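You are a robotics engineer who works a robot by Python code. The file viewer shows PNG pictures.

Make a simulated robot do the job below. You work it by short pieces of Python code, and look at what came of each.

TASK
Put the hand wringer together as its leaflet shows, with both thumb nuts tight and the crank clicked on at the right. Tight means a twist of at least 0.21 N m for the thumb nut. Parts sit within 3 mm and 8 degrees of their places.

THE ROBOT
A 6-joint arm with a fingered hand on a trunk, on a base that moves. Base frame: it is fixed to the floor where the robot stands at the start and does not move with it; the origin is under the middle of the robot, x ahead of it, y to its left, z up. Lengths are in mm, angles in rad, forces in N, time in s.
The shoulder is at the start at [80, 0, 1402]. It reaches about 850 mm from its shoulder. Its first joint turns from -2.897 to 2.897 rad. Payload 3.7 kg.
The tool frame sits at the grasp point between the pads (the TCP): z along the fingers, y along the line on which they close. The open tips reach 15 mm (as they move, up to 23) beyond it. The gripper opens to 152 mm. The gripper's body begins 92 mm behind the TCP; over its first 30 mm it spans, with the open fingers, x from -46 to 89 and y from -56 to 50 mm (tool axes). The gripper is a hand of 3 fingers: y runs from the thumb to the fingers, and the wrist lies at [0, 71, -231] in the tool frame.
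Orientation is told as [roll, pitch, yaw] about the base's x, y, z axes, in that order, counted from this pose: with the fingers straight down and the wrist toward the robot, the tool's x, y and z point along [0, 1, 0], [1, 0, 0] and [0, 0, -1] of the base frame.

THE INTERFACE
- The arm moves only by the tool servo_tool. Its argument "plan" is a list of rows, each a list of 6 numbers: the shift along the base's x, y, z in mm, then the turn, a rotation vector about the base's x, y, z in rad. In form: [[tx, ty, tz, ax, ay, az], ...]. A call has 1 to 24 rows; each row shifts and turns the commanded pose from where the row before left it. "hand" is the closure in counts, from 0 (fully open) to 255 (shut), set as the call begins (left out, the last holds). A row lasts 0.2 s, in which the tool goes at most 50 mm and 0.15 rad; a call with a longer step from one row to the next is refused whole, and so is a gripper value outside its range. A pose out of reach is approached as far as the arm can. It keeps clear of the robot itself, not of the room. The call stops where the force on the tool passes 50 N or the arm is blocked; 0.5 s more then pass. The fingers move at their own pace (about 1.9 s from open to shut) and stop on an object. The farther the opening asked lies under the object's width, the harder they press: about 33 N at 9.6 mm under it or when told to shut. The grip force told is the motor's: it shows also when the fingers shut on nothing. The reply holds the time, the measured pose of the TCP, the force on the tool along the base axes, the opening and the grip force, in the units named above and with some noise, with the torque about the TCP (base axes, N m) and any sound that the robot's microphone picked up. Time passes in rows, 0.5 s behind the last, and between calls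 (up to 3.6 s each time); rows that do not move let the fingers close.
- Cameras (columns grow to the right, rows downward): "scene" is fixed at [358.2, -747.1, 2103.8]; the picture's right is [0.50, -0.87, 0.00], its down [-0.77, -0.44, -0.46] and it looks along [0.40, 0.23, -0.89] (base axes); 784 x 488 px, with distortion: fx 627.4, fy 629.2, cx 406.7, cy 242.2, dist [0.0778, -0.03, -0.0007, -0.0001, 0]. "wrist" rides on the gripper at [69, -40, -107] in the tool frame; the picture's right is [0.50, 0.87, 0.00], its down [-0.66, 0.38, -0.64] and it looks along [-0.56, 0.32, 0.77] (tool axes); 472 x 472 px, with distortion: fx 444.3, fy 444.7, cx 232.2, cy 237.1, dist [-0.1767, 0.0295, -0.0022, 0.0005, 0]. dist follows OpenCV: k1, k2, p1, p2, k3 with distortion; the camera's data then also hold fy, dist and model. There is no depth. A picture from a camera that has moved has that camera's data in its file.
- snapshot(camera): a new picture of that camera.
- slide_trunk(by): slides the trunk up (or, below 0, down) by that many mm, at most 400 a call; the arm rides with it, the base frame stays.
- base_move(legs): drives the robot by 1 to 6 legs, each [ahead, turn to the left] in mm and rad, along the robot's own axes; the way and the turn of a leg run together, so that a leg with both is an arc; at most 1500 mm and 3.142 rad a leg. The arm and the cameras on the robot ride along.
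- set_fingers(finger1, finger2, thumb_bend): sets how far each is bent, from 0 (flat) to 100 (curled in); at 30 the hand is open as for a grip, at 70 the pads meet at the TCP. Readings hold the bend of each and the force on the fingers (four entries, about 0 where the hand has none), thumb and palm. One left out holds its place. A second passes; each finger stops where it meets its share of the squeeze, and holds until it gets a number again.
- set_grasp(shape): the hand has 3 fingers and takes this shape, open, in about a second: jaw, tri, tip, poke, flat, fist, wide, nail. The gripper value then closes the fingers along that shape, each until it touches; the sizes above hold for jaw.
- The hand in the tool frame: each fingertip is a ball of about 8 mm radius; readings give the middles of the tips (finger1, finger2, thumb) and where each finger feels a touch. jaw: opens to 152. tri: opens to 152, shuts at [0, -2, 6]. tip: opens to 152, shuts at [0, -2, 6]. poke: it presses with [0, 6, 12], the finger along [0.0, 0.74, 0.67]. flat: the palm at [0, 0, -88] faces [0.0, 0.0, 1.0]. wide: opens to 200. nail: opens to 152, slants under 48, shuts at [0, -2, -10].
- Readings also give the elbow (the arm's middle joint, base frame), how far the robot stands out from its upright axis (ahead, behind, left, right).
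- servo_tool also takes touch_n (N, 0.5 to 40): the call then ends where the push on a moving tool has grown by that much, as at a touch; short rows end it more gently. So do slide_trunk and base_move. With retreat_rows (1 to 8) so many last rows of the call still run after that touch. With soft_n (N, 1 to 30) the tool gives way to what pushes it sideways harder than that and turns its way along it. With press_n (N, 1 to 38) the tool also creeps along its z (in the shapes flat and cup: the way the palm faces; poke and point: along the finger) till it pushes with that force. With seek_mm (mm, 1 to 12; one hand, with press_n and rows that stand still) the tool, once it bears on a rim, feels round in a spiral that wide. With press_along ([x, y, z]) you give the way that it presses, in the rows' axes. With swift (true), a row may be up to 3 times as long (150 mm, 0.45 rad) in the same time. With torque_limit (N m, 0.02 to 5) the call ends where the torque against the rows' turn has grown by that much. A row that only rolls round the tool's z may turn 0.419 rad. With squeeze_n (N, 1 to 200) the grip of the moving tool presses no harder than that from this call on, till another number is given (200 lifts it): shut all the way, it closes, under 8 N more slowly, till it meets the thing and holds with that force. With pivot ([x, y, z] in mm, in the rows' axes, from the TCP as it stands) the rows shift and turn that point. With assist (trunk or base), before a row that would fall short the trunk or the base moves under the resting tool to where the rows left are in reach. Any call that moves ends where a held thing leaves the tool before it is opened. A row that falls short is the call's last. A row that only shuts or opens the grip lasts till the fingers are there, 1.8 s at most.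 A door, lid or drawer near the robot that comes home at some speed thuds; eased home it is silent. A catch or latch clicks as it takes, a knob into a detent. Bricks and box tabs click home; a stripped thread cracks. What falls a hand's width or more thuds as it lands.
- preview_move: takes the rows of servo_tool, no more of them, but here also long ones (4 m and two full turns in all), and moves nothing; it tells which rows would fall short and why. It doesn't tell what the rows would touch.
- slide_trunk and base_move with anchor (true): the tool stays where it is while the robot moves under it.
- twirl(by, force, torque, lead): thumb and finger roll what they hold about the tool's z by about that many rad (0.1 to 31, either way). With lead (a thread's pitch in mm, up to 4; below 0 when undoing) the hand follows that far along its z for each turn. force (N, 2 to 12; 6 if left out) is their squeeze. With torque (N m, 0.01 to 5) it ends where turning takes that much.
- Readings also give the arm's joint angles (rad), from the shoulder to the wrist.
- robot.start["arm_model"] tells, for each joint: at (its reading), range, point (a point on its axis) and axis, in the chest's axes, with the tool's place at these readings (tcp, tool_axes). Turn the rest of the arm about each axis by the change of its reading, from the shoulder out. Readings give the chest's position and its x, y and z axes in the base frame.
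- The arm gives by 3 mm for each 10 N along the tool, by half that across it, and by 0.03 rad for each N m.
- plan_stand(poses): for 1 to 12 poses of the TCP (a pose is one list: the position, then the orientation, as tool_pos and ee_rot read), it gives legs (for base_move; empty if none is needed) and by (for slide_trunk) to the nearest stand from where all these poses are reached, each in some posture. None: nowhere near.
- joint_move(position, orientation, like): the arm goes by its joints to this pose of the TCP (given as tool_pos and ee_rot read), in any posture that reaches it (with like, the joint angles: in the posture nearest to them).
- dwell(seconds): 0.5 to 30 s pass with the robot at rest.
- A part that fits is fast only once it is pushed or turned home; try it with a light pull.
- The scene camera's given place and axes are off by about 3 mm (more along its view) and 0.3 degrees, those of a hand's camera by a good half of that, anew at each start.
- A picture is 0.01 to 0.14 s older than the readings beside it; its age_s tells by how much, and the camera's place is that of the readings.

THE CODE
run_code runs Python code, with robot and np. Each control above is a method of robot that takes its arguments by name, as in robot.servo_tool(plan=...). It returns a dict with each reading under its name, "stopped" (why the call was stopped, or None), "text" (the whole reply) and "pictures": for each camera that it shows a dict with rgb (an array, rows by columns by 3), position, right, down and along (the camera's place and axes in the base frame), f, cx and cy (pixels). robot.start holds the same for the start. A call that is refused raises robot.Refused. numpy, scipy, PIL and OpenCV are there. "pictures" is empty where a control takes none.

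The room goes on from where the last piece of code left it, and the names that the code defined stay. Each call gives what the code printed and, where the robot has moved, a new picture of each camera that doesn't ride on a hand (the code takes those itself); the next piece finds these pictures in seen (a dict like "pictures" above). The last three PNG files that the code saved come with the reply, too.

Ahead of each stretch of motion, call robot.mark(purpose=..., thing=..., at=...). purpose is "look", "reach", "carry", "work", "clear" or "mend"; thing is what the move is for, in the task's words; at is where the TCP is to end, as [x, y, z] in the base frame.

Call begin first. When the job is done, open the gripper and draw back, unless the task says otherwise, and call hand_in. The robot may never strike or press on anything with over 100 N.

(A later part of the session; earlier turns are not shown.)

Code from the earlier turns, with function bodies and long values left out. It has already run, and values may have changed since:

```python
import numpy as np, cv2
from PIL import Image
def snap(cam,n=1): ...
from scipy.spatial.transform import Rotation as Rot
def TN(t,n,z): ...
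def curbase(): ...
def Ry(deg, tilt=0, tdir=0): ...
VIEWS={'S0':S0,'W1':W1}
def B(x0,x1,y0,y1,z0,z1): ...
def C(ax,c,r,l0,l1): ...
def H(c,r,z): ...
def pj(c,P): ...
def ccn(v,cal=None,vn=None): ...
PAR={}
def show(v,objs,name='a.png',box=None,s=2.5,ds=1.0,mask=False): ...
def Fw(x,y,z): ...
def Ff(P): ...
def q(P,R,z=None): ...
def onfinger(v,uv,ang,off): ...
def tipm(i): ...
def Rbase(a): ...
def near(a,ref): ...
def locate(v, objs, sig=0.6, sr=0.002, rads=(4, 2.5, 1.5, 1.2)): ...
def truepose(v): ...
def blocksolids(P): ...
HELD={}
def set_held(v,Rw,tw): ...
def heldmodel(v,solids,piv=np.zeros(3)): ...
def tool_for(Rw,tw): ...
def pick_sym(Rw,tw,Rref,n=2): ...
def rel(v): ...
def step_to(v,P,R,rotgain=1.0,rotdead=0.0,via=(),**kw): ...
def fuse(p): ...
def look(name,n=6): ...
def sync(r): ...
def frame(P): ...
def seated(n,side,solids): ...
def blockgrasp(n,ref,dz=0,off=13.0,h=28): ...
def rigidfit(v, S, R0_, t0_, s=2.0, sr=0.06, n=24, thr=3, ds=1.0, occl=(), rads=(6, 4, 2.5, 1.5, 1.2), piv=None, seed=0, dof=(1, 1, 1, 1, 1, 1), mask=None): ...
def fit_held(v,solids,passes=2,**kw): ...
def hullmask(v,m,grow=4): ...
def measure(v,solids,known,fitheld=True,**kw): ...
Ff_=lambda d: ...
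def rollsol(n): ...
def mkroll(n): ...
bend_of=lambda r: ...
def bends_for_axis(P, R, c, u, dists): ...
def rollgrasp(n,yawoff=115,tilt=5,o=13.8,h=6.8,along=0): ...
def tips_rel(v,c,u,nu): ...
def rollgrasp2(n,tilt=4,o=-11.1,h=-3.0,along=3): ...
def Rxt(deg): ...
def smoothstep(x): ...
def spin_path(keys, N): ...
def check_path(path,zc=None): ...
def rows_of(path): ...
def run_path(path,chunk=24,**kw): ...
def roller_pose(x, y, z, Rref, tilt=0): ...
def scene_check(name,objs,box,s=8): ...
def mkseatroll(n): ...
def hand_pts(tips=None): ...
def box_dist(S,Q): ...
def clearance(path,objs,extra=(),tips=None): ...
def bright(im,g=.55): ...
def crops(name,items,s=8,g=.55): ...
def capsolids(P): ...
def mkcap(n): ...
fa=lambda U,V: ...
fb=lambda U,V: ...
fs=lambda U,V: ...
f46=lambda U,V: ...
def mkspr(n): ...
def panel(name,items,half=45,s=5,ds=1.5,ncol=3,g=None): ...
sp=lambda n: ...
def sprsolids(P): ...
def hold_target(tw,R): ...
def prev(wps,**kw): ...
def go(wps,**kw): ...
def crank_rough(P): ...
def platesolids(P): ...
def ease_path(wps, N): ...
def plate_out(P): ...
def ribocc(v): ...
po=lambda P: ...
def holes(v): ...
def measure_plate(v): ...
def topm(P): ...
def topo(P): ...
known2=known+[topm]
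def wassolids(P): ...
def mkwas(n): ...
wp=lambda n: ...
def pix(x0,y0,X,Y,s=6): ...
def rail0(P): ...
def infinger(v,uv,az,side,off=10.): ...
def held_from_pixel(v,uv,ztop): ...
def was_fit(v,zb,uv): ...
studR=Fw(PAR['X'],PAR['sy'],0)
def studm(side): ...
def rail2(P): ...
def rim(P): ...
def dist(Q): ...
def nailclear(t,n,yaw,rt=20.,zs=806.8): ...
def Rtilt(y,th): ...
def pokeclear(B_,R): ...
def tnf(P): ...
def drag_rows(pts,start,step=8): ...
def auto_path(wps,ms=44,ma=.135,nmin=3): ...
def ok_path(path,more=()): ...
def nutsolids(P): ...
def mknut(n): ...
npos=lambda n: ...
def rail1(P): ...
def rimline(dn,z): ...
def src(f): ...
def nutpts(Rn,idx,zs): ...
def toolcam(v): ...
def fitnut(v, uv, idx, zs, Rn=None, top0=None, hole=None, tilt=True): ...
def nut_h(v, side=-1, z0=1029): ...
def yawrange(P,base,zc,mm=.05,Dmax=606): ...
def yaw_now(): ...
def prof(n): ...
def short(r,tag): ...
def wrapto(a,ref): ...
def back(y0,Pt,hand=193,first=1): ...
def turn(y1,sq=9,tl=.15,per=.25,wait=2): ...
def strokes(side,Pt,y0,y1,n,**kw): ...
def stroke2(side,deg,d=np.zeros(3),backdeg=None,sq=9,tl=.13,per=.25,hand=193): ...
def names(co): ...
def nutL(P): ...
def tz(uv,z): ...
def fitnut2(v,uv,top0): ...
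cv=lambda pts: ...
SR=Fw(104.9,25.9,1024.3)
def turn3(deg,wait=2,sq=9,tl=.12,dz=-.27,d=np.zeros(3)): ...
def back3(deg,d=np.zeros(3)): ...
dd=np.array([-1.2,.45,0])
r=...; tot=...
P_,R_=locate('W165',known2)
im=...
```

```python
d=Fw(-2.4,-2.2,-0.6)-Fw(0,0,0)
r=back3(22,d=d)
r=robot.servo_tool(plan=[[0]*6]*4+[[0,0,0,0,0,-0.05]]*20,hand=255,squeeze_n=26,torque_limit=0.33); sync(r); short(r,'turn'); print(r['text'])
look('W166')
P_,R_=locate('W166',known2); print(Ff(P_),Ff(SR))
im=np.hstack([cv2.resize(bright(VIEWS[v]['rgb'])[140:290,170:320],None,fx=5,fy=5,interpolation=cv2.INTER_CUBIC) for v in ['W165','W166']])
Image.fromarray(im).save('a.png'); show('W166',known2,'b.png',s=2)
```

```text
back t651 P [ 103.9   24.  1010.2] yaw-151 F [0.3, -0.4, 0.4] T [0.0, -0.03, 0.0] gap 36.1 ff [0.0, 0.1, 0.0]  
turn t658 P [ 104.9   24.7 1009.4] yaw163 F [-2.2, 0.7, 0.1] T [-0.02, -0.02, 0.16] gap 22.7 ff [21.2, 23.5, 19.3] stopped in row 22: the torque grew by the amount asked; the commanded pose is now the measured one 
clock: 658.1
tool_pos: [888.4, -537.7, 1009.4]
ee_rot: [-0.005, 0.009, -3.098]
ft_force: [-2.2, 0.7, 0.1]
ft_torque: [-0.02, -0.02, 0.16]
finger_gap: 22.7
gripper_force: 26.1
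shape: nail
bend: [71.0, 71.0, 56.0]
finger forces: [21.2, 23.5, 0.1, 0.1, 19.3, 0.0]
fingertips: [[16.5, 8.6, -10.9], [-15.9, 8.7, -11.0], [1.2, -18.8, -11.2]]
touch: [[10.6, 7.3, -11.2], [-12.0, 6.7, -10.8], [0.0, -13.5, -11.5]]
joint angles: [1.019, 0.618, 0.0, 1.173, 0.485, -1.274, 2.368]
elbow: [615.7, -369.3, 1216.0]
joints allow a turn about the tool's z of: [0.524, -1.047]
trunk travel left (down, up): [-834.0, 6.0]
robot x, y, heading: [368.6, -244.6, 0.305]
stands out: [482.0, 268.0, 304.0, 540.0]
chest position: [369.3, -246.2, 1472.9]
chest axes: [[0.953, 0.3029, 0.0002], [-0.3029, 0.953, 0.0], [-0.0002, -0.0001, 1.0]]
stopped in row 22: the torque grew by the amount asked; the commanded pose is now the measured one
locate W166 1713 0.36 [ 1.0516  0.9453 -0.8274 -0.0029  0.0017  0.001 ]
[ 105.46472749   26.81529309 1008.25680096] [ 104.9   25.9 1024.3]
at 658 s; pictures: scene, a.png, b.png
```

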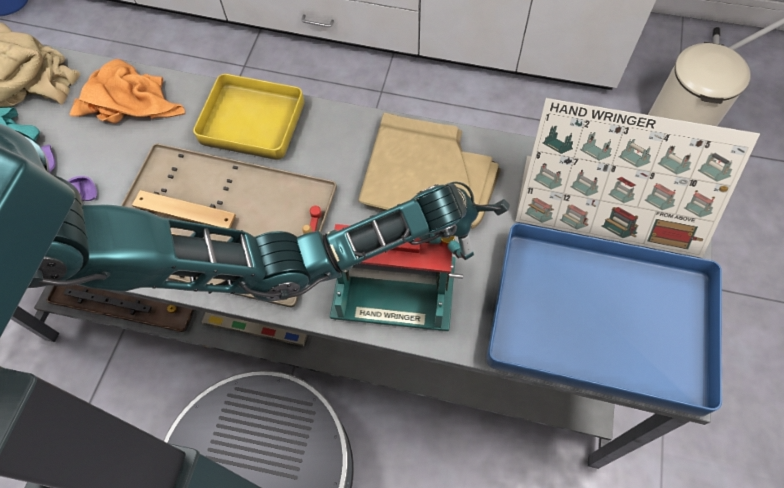

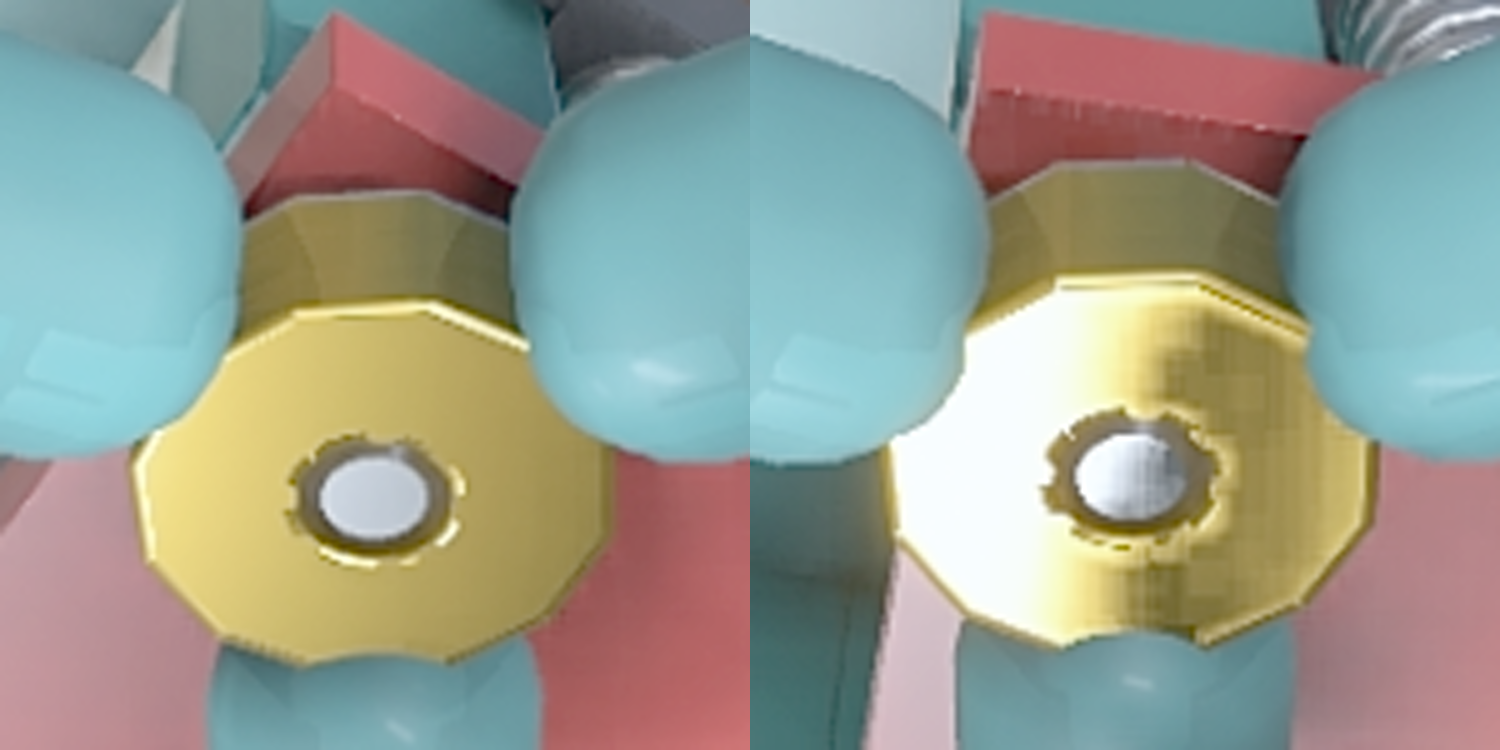

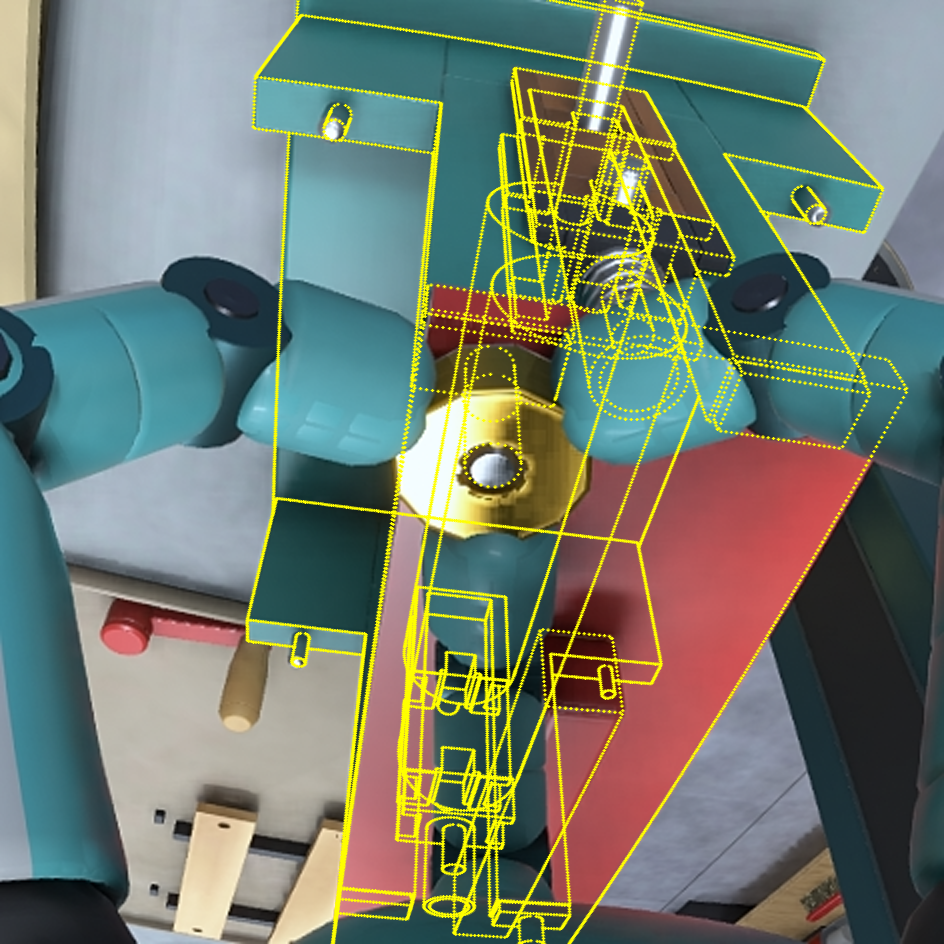

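```python
r=robot.servo_tool(plan=[[0,0,0,0,0,-0.04]]*2,torque_limit=0.28); sync(r); short(r,'turn')
look('W167')
P_,R_=locate('W167',known2)
p=snap('scene',6); VIEWS['S10']=p if 'S10' not in VIEWS else VIEWS['S10']
Image.fromarray(cv2.resize(p['rgb'],None,fx=2,fy=2,interpolation=cv2.INTER_CUBIC)).save('a.png')
```

```text
turn t660 P [ 104.9   24.6 1009.4] yaw162 F [-0.9, 1.3, 0.3] T [-0.01, -0.02, 0.35] gap 22.7 ff [22.6, 24.6, 21.1]  
locate W167 1496 0.35 [ 0.6878  0.9567 -0.8122 -0.0016  0.0005 -0.0002]
at 660 s; pictures: scene, a.png
```

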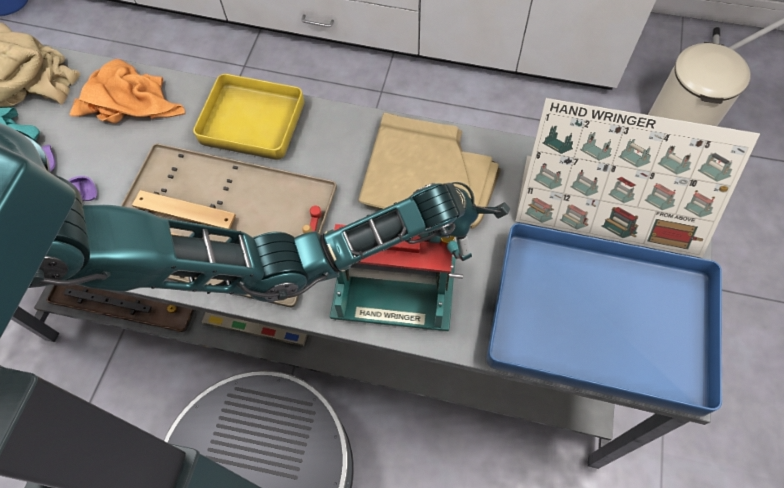

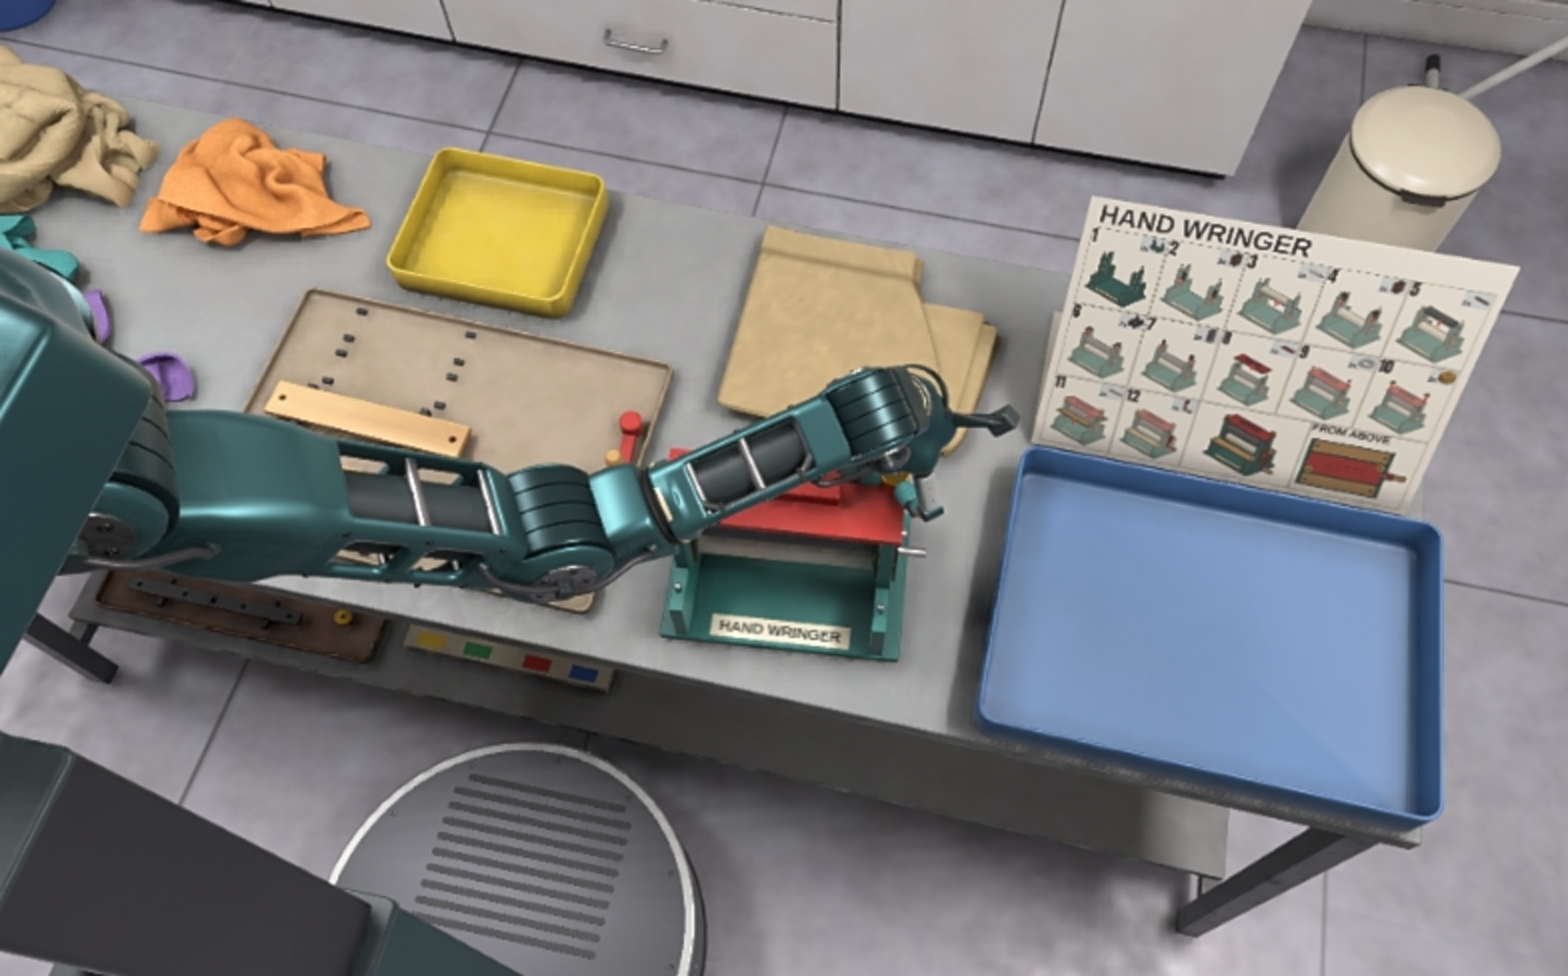

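```python
v='W157'; c=ccn(v); Pt,Rt=truepose(v)
g=VIEWS['W149']['rgb']
arc=[(150,462.5),(190,453),(245,448.5),(300,452),(350,463)]
Image.fromarray(cv2.resize(bright(VIEWS['W157']['rgb'])[400:472,100:400],None,fx=5,fy=5,interpolation=cv2.INTER_CUBIC)).save('a.png')
for z_ in (-86,-88,-90,-92,-94,-96):
    pts=np.array([held_from_pixel(v,uv,z_) for uv in arc]); print(z_,np.hypot(pts[:,0],pts[:,1]).round(1))
im=np.hstack([cv2.resize(VIEWS[k]['rgb'],None,fx=1.8,fy=1.8,interpolation=cv2.INTER_CUBIC) for k in ['W91','W96']])
Image.fromarray(im).save('b.png')
print([k for k in VIEWS if k.startswith('S')])
im=np.hstack([cv2.resize(VIEWS[k]['rgb'],None,fx=1.8,fy=1.8,interpolation=cv2.INTER_CUBIC) for k in ['W90','W101']])
Image.fromarray(im).save('c.png')
```

```text
-86 [22.5 22.6 22.5 21.7 21. ]
-88 [26.1 27.  27.1 26.2 24.5]
-90 [30.2 31.4 31.8 30.8 28.6]
-92 [34.5 36.  36.4 35.5 33.1]
-94 [39.1 40.6 41.1 40.2 37.8]
-96 [43.8 45.2 45.7 44.9 42.6]
['S0', 'S1', 'S2', 'S3', 'S4', 'S5', 'S6', 'S7', 'S8', 'S9', 'S10']
at 660 s; pictures: a.png, b.png, c.png
```

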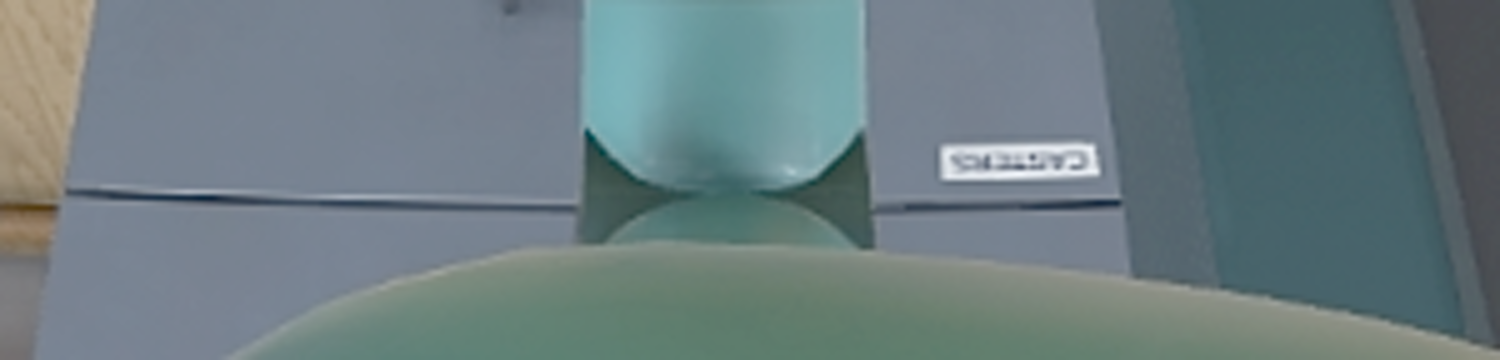

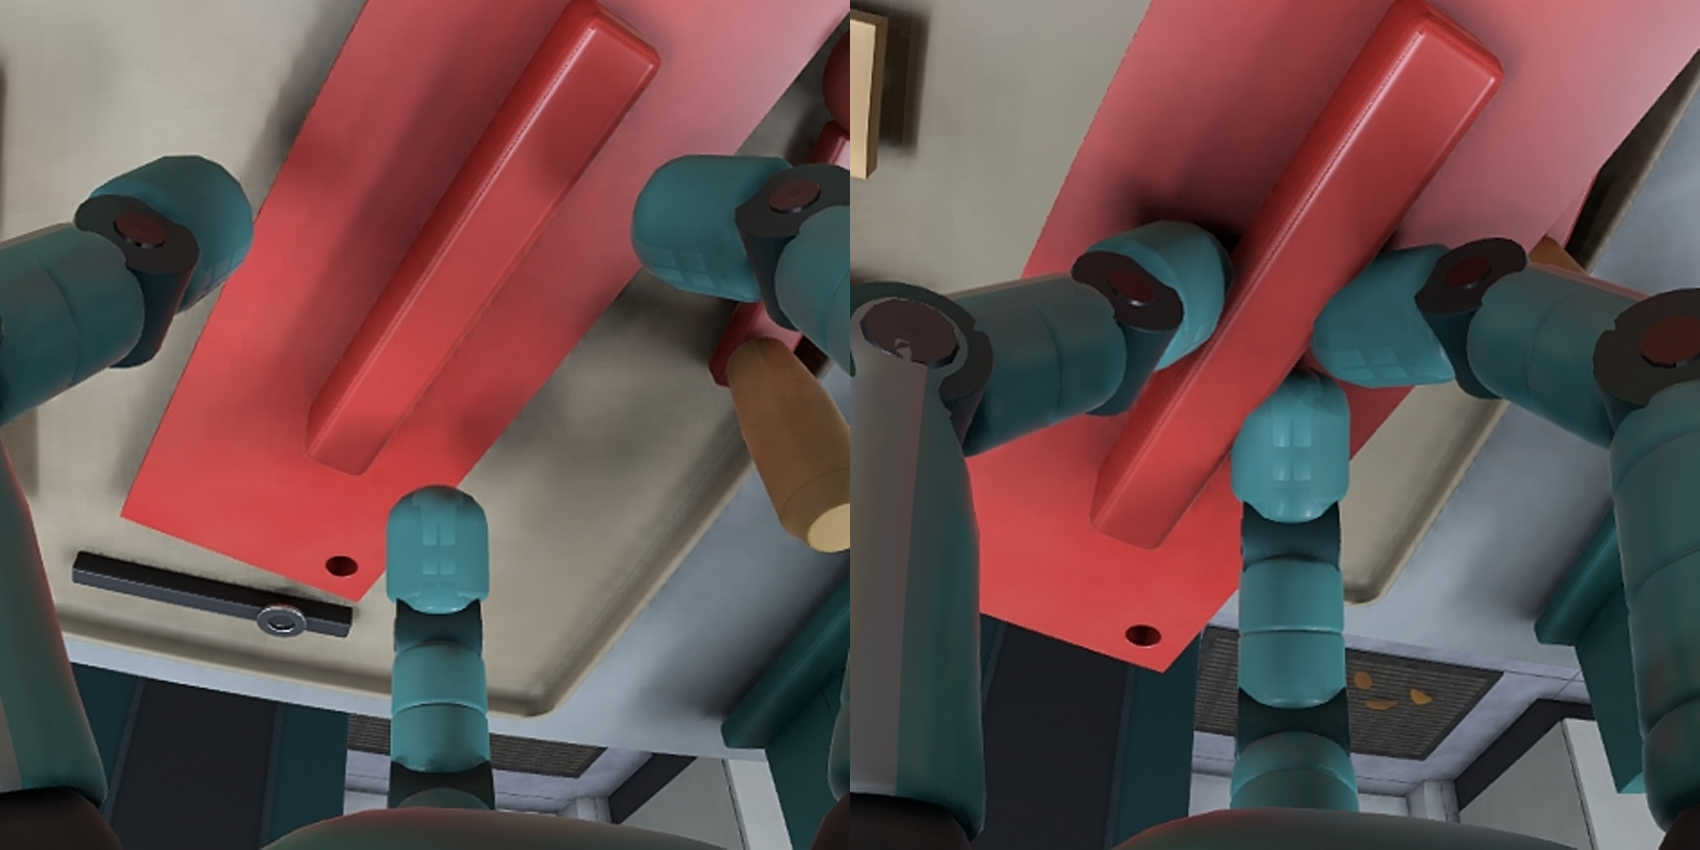

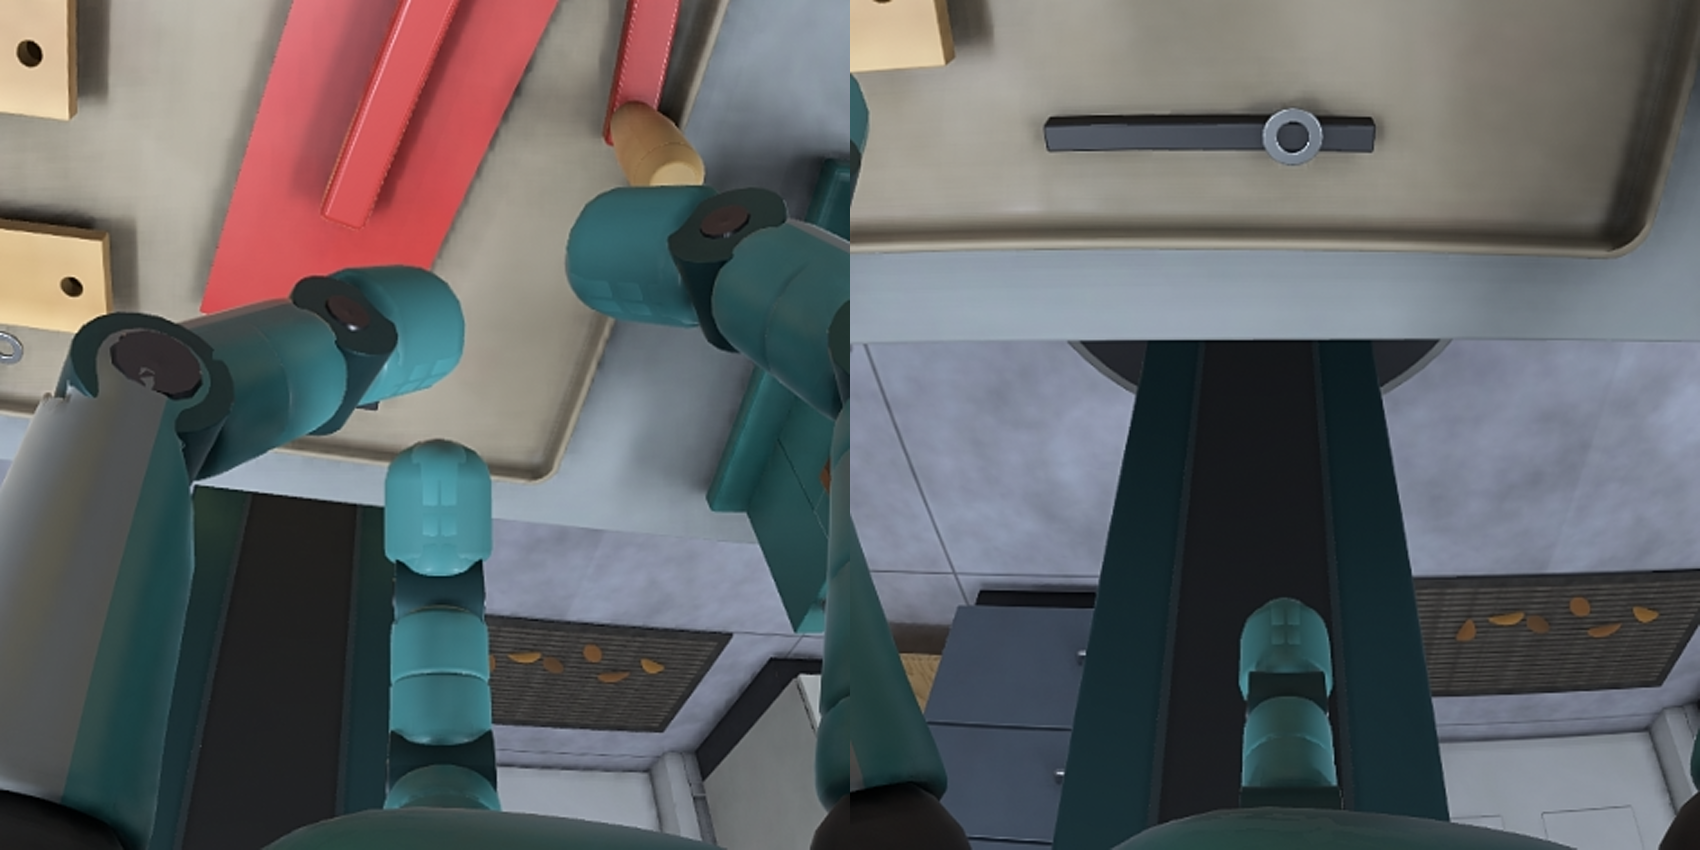

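```python
def body_pts():
    pts=[]
    for a in np.radians(np.arange(0,360,15)):
        for z_,k in ((-92,.93),(-97,1),(-110,1),(-125,1),(-141,1)): pts.append((np.array([46*k*np.cos(a),50*k*np.sin(a),z_]),0.))
    pts+=[(np.array([x_,y_,-88.]),0.) for x_,y_ in ((0,25),(0,0),(20,20),(-20,20),(-25,-15),(25,-15))]
    pts+=[(np.array([69,-40,-107.]),22),(np.array([45,-26,-112.]),16),(np.array([0,26,-177.]),45),(np.array([0,71,-231.]),55)]
    return pts
def finger_pts(tips):
    out=[]
    for tip in tips:
        tip=np.array(tip,float); a=np.array([tip[0],tip[1],0.]); r=np.linalg.norm(a); a/=r
        ch=[(tip,9.4),(a*(r+14)+[0,0,-13],10.5),(a*(r*.62+38)+[0,0,-43],12),(a*(r*.3+42)+[0,0,-68],13),(a*42+[0,0,-88],14)]
        for (A,ra_),(Bb,rb_) in zip(ch[:-1],ch[1:]):
            out+=[(A+(Bb-A)*s,ra_+(rb_-ra_)*s) for s in (0,.33,.66)]
    return out
def nutR(P): return [C(2,(0,0),13.9,0,15)],np.eye(3),studR+[0,0,1009.4]
allf=known2+[nutL,nutR]
def mind(P,R,pts,objs=None):
    L=np.array([p for p,_ in pts]); rad=np.array([r for _,r in pts]); Q=P+L@R.T
    d=np.min([box_dist(S,(Q-t)@Rm) for S,Rm,t in [m(PAR) for m in (objs or allf)]],0)-rad; return d.min(),L[d.argmin()]
AZ={'f1':30,'f2':150,'th':270}
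def tips_for(single,rp,rs):
    return [np.array([(rs if k==single else rp)*np.cos(np.radians(a)),(rs if k==single else rp)*np.sin(np.radians(a)),6.3]) for k,a in AZ.items()]
Yf=Fw(0,1,0)-Fw(0,0,0); Xf=Fw(1,0,0)-Fw(0,0,0)
def board_pose(side,single,rp,th,zmid,X=0):
    # side +1 back, -1 front; hand leans outward by th; returns TCP pose
    az=5.8 if side>0 else 185.8; yaw=az-180 if single=='th' else az-60
    R=Rot.from_rotvec(-side*np.radians(th)*Xf).as_matrix()@Ry(yaw)
    o=np.array([np.cos(np.radians(AZ[single])),np.sin(np.radians(AZ[single])),0]); rs=55-rp/2
    c=o*(rs-27.5)+[0,0,6.3]
    return Fw(X,side*63.2,zmid)-R@c,R,rs
b,zc=curbase()
for single in ('th','f1'):
  for rp in (36.7,55,68):
    for th in (8,12,16,20):
        s=''
        for zmid in (901,896):
            P,R,rs=board_pose(1,single,rp,th,zmid)
            s+='  z%d body %.0f fing %.0f'%(zmid,mind(P,R,body_pts())[0],mind(P,R,finger_pts(tips_for(single,rp+3,rs+3)))[0])
        print(single,rp,th,s)
for side in (1,-1):
    for single in ('th','f1'):
        for th in (10,16):
            P,R,rs=board_pose(side,single,55,th,900); print(side,single,th,q(P,R),'|',q(P+[0,0,30],R))
```

```text
th 36.7 8   z901 body 0 fing -5  z896 body 0 fing -4
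th 36.7 12   z901 body 0 fing -0  z896 body 0 fing -0
th 36.7 16   z901 body 3 fing 2  z896 body 0 fing 3
th 36.7 20   z901 body 8 fing 5  z896 body 7 fing 4
th 55 8   z901 body 0 fing -1  z896 body 0 fing -1
th 55 12   z901 body 0 fing 1  z896 body 0 fing 2
th 55 16   z901 body 8 fing 4  z896 body 6 fing 3
th 55 20   z901 body 15 fing 5  z896 body 14 fing 4
th 68 8   z901 body 0 fing 0  z896 body 0 fing 1
th 68 12   z901 body 5 fing 2  z896 body 4 fing 2
th 68 16   z901 body 13 fing 4  z896 body 12 fing 3
th 68 20   z901 body 20 fing 5  z896 body 20 fing 4
f1 36.7 8   z901 body 0 fing -5  z896 body 0 fing -4
f1 36.7 12   z901 body 0 fing -0  z896 body 0 fing -0
f1 36.7 16   z901 body 3 fing 2  z896 body 2 fing 3
f1 36.7 20   z901 body 10 fing 5  z896 body 9 fing 4
f1 55 8   z901 body 0 fing -1  z896 body 0 fing -1
f1 55 12   z901 body 3 fing 1  z896 body 1 fing 2
f1 55 16   z901 body 10 fing 4  z896 body 9 fing 3
f1 55 20   z901 body 18 fing 5  z896 body 16 fing 4
f1 68 8   z901 body 1 fing 0  z896 body 0 fing 1
f1 68 12   z901 body 8 fing 2  z896 body 7 fing 2
f1 68 16   z901 body 15 fing 4  z896 body 15 fing 3
f1 68 20   z901 body 23 fing 5  z896 body 22 fing 4
1 th 10 m0.81 D567 q=[ 0.79  0.54  0.    0.97  0.43 -1.19  2.15] elbow [ 491.  503. 1197.] | m0.70 D550 q=[ 0.79  0.52  0.    1.11  0.41 -1.31  2.21] elbow [ 488.  499. 1194.]
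1 th 16 m0.79 D580 q=[ 0.75  0.61  0.    0.84  0.34 -1.18  2.21] elbow [ 498.  523. 1213.] | m0.69 D563 q=[ 0.75  0.59  0.    1.    0.32 -1.31  2.25] elbow [ 494.  518. 1208.]
1 f1 10 OUT | OUT
1 f1 16 OUT | OUT
-1 th 10 m0.13 D534 q=[ 0.92  0.38  0.    1.23 -0.46 -1.88 -1.1 ] elbow [ 473.  456. 1169.] | m0.03 D516 q=[ 0.92  0.38  0.    1.35 -0.48 -1.98 -1.16] elbow [ 472.  455. 1169.]
-1 th 16 m0.17 D523 q=[ 0.97  0.34  0.    1.31 -0.38 -1.84 -1.14] elbow [ 466.  441. 1162.] | m0.07 D505 q=[ 0.97  0.34  0.    1.42 -0.39 -1.94 -1.18] elbow [ 466.  441. 1162.]
-1 f1 10 m0.03 D471 q=[ 1.1   0.06  0.    1.61  0.27 -0.92  2.97] elbow [ 397.  385. 1134.] | m-0.00 D450 q=[ 1.1   0.07  0.    1.72  0.25 -1.03  3.  ] elbow [ 397.  385. 1135.]
-1 f1 16 m0.13 D473 q=[ 1.17  0.04  0.    1.6   0.44 -0.88  2.87] elbow [ 391.  378. 1133.] | m0.08 D451 q=[ 1.17  0.04  0.    1.72  0.41 -0.98  2.93] elbow [ 391.  378. 1133.]
at 660 s; pictures: none, as the robot has not moved
```

```python
cc=TN(459,760,835); items=[]
for v in VIEWS:
    c=ccn(v); d=cc-c['position']; u=pj(c,cc[None])[0]; h,w=VIEWS[v]['rgb'].shape[:2]
    if d@c['along']>60 and -20<u[0]<w+20 and -20<u[1]<h+20 and (d@c['along'])/np.linalg.norm(d)>.7: items.append((v,u,np.linalg.norm(d)))
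print([(v,int(dd_)) for v,u,dd_ in items])
def tile(vs,name,ncol=4,size=420):
    T=[]
    for v,u,dd_ in vs:
        f=444 if v[0]=='W' else 628; hw=75*f/dd_; M=np.array([[size/2/hw,0,size/2-u[0]*size/2/hw],[0,size/2/hw,size/2-u[1]*size/2/hw]])
        im=cv2.warpAffine(VIEWS[v]['rgb'],M,(size,size),flags=cv2.INTER_CUBIC); cv2.putText(im,v,(5,20),0,.7,(255,255,0),2); T.append(im)
    while len(T)%ncol: T.append(T[0]*0)
    Image.fromarray(np.vstack([np.hstack(T[i:i+ncol]) for i in range(0,len(T),ncol)])).save(name)
ws=[k for k in items if k[0][0]=='W']
ws.sort(key=lambda k:k[2]); tile(ws[:12],'a.png'); tile(ws[12:23]+[k for k in items if k[0]=='S10'],'b.png')
```

```text
Traceback (most recent call last):
  File "code242", line 3, in <module>
    c=ccn(v); d=cc-c['position']; u=pj(c,cc[None])[0]; h,w=VIEWS[v]['rgb'].shape[:2]
  File "code16", line 67, in ccn
    c=cc(v,cal,vn); c['Rn']=Rc(c); return c
TypeError: 'numpy.ndarray' object is not callable
at 660 s; pictures: none, as the robot has not moved
```

```python
import linecache,re,ast
defs={}
for i in range(0,260):
    L_=linecache.getlines('code%d'%i)
    if not L_: continue
    t_src=''.join(L_)
    try: tree=ast.parse(t_src)
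    except Exception: continue
    for nd in tree.body:
        if isinstance(nd,ast.FunctionDef): defs.setdefault(nd.name,[]).append((i,ast.get_source_segment(t_src,nd)))
print([k for k in defs if not callable(globals().get(k))])
for i,s_ in defs['cc']: print(i,s_)
print({k:[i for i,_ in v] for k,v in defs.items() if len(v)>1})
```

```text
['cc', 'tile']
15 def cc(v,cal=None,vn=None):
    cal=cal or CAL; p=VIEWS[v]
    if 'Rt' not in p: return adjcam(p,cal['s'][:3],cal['s'][3:])
    e=(vn if vn is not None else VN).get(v,np.zeros(6))
    return adjcam(p,p['Rt']@cal['w'][:3]+e[:3],p['Rt']@cal['w'][3:]+e[3:])
{'save': [1, 2], 'yawrange': [7, 210], 'sync': [9, 30], 'go': [9, 118], 'look': [12, 30], 'frame': [16, 32], 'blocksolids': [18, 26], 'blockgrasp': [22, 33], 'fit_held': [26, 37], 'nutL': [218, 221]}
at 660 s; pictures: none, as the robot has not moved
```

```python
exec(defs['cc'][-1][1])
ck=TN(459,760,835); items=[]
for v in VIEWS:
    c=ccn(v); d=ck-c['position']; u=pj(c,ck[None])[0]; h,w=VIEWS[v]['rgb'].shape[:2]
    if d@c['along']>60 and -20<u[0]<w+20 and -20<u[1]<h+20 and (d@c['along'])/np.linalg.norm(d)>.7: items.append((v,u,np.linalg.norm(d)))
print([(v,int(dd_)) for v,u,dd_ in items])
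def tile(vs,name,ncol=4,size=420):
    T=[]
    for v,u,dd_ in vs:
        f=444 if v[0]=='W' else 628; hw=75*f/dd_; M=np.array([[size/2/hw,0,size/2-u[0]*size/2/hw],[0,size/2/hw,size/2-u[1]*size/2/hw]])
        im=cv2.warpAffine(VIEWS[v]['rgb'],M,(size,size),flags=cv2.INTER_CUBIC); cv2.putText(im,v,(5,20),0,.7,(255,255,0),2); T.append(im)
    while len(T)%ncol: T.append(T[0]*0)
    Image.fromarray(np.vstack([np.hstack(T[i:i+ncol]) for i in range(0,len(T),ncol)])).save(name)
ws=[k for k in items if k[0][0]=='W']
ws.sort(key=lambda k:k[2]); tile(ws[:12],'a.png'); tile(ws[12:23]+[k for k in items if k[0]=='S10'],'b.png')
```

```text
[('S0', 1461), ('W2', 573), ('W3', 496), ('W4', 418), ('W5', 235), ('W6', 236), ('W11', 520), ('W12', 497), ('W13', 488), ('W14', 446), ('W15', 446), ('W16', 287), ('W17', 269), ('W18', 269), ('W19', 358), ('W20', 393), ('W21', 382), ('W22', 322), ('W23', 322), ('S1', 1461), ('W34', 443), ('S2', 1461), ('S3', 1461), ('S4', 1461), ('W43', 523), ('W44', 504), ('W45', 449), ('W49', 416), ('W50', 393), ('W51', 321), ('W57', 440), ('S5', 1461), ('W63', 370), ('W64', 349), ('W65', 350), ('W70', 523), ('W71', 508), ('W72', 508), ('W76', 360), ('W77', 340), ('W78', 340), ('W83', 519), ('W84', 504), ('W85', 504), ('W86', 201), ('W87', 179), ('W88', 180), ('W89', 212), ('W90', 261), ('S6', 1461), ('W91', 173), ('W95', 160), ('W96', 215), ('S7', 1461), ('S8', 1461), ('S9', 1461), ('W136', 388), ('W142', 362), ('W143', 374), ('W144', 375), ('W145', 374), ('W147', 357), ('W148', 361), ('W163', 500), ('W164', 498), ('W166', 488), ('W167', 490), ('S10', 1461)]
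at 660 s; pictures: a.png, b.png
```

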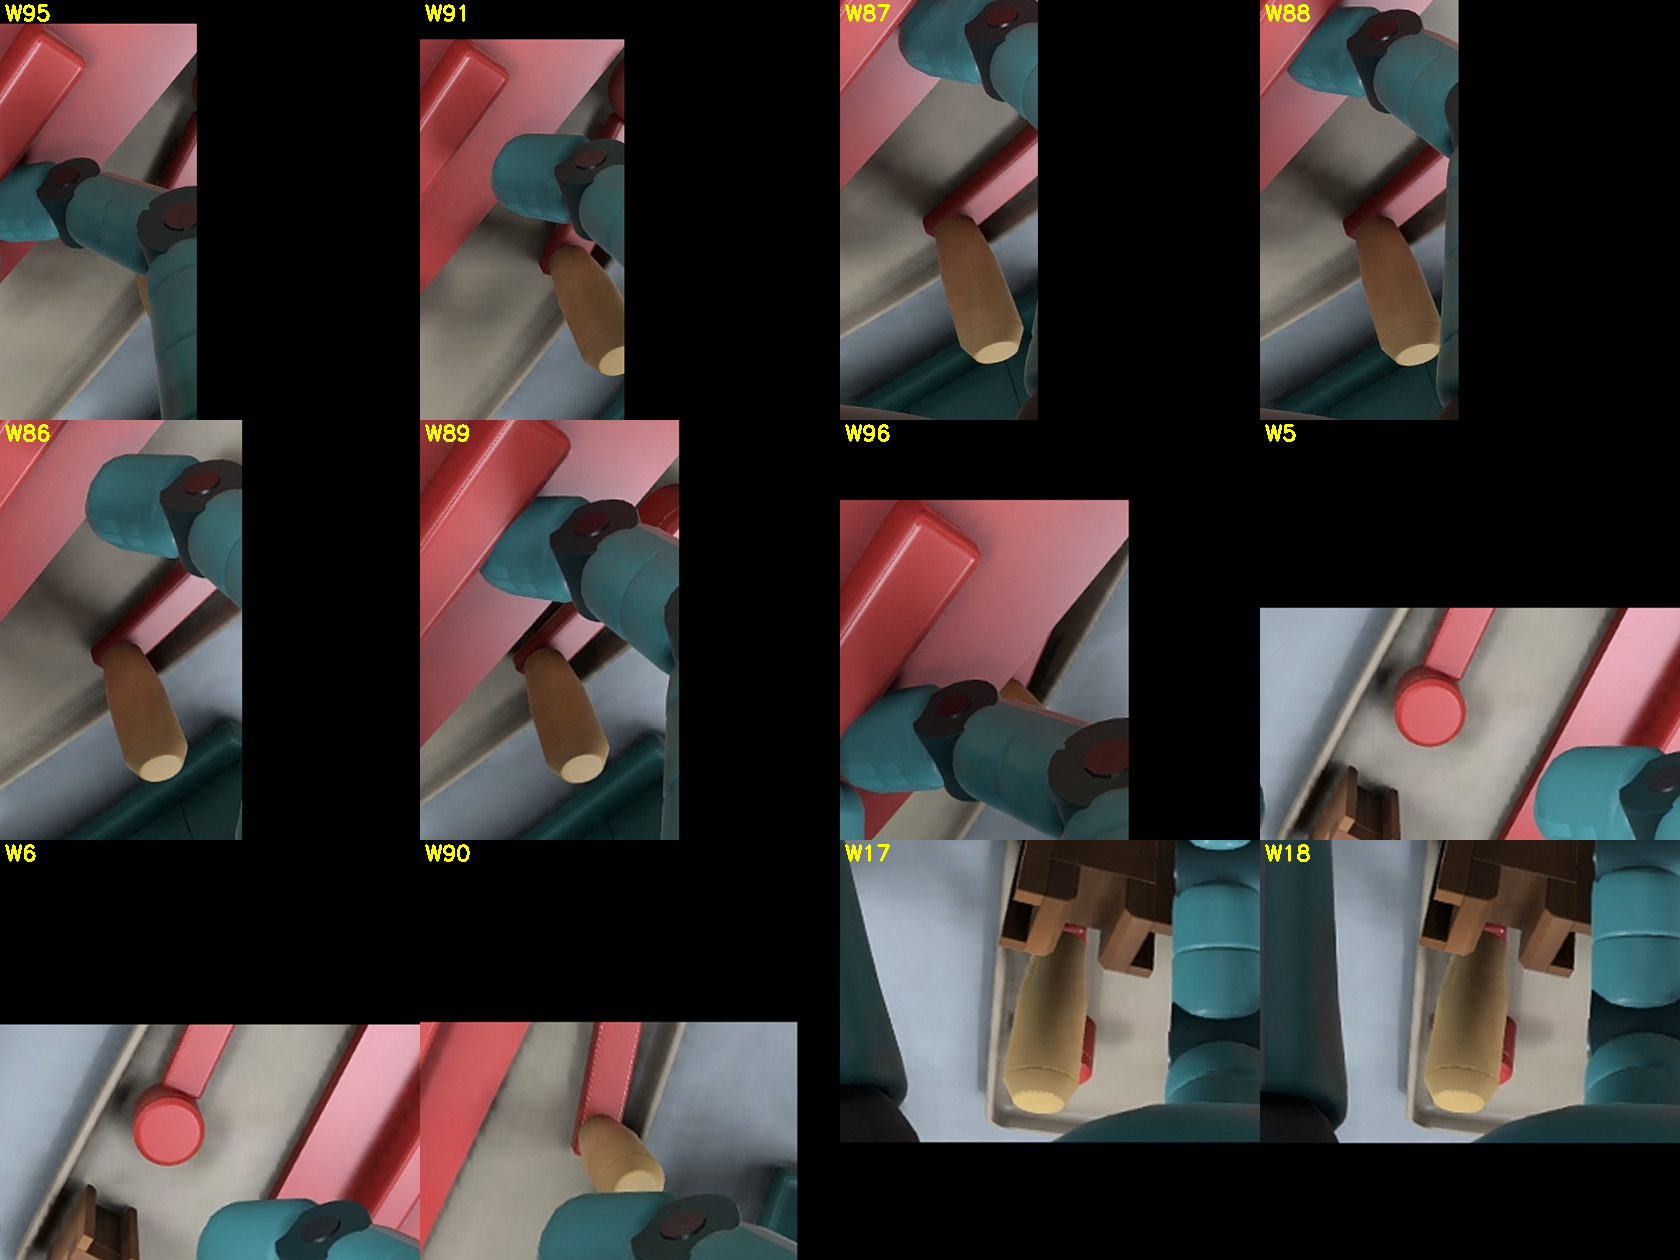

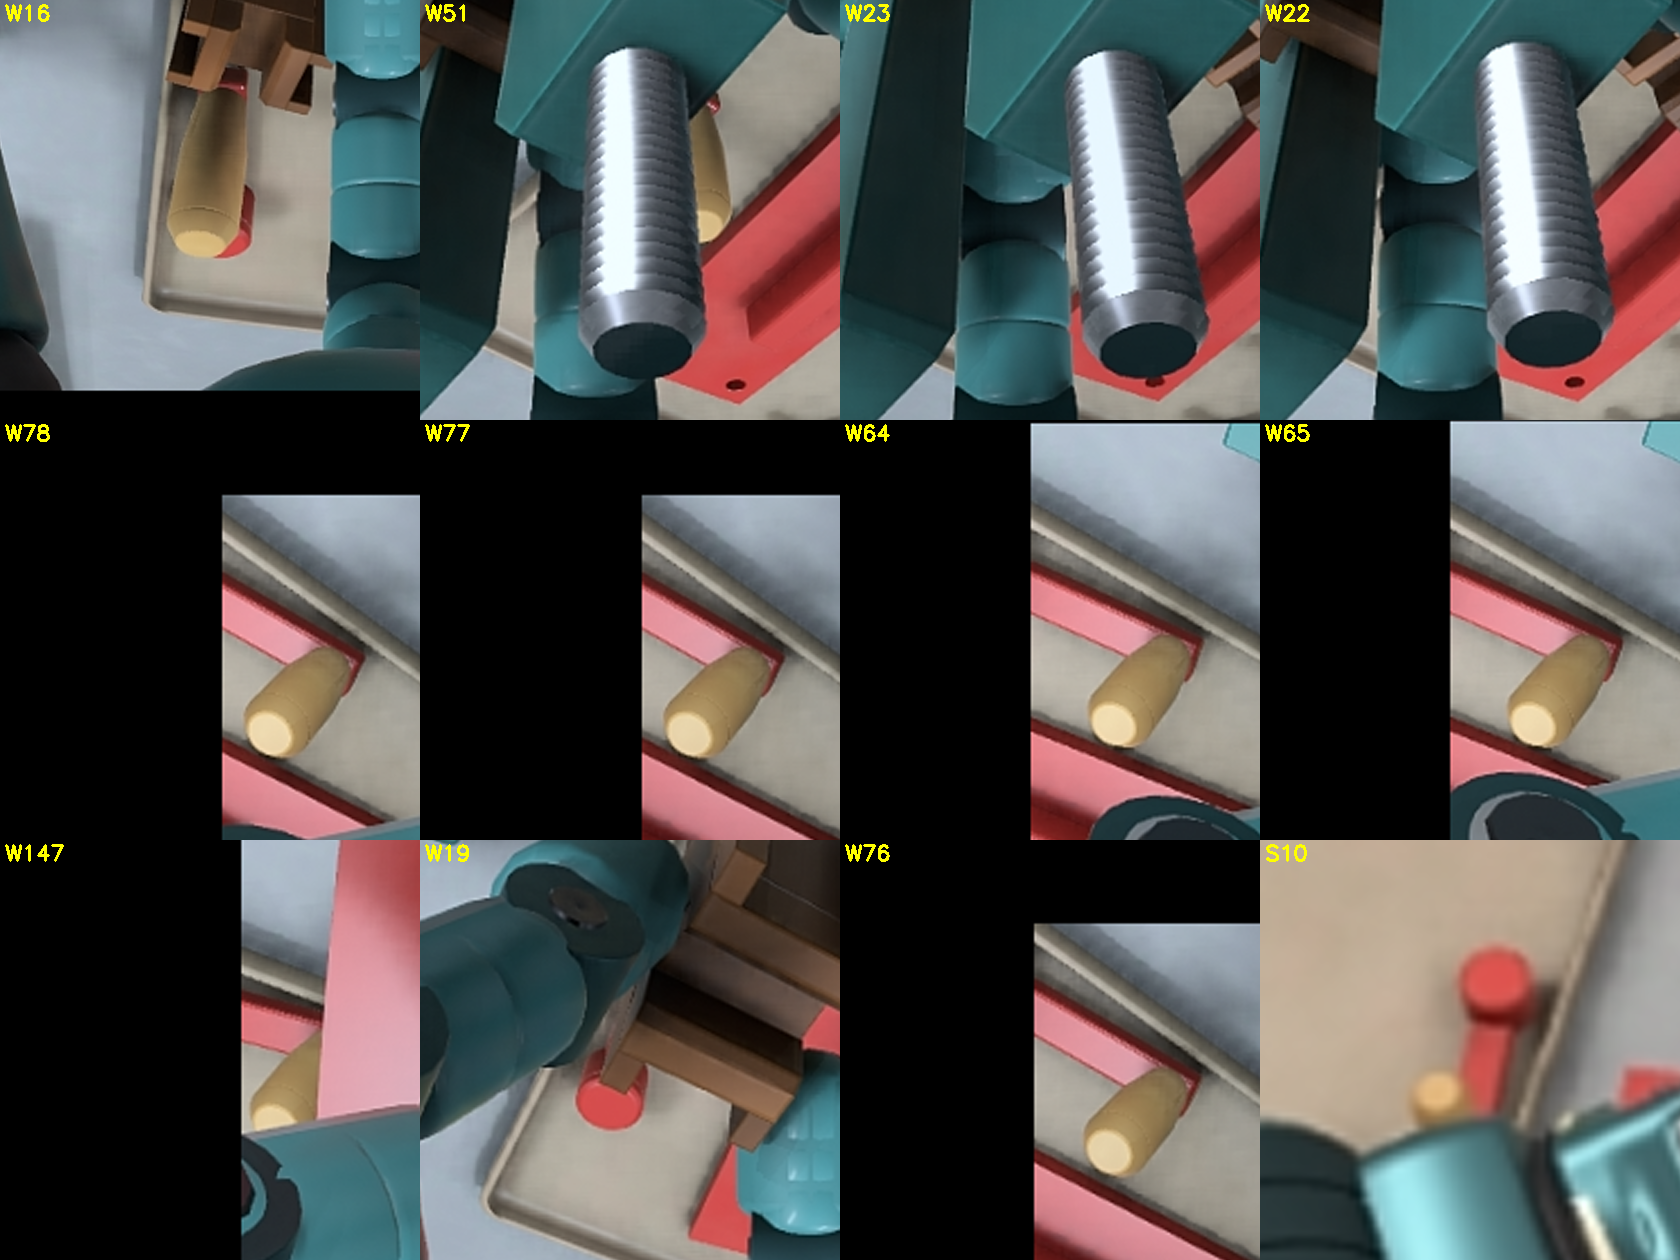

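```python
tile([k for k in items if k[0] in('W4','W20','W21','W45','W49','W50','W57','W14','W166','W167','W163','W136')],'a.png')
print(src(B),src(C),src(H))
```

```text
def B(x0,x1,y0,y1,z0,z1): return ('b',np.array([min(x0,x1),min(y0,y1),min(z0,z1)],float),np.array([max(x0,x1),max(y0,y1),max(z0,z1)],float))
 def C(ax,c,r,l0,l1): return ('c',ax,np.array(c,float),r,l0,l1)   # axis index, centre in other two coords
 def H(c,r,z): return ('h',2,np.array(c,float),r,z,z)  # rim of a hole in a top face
at 660 s; pictures: a.png
```

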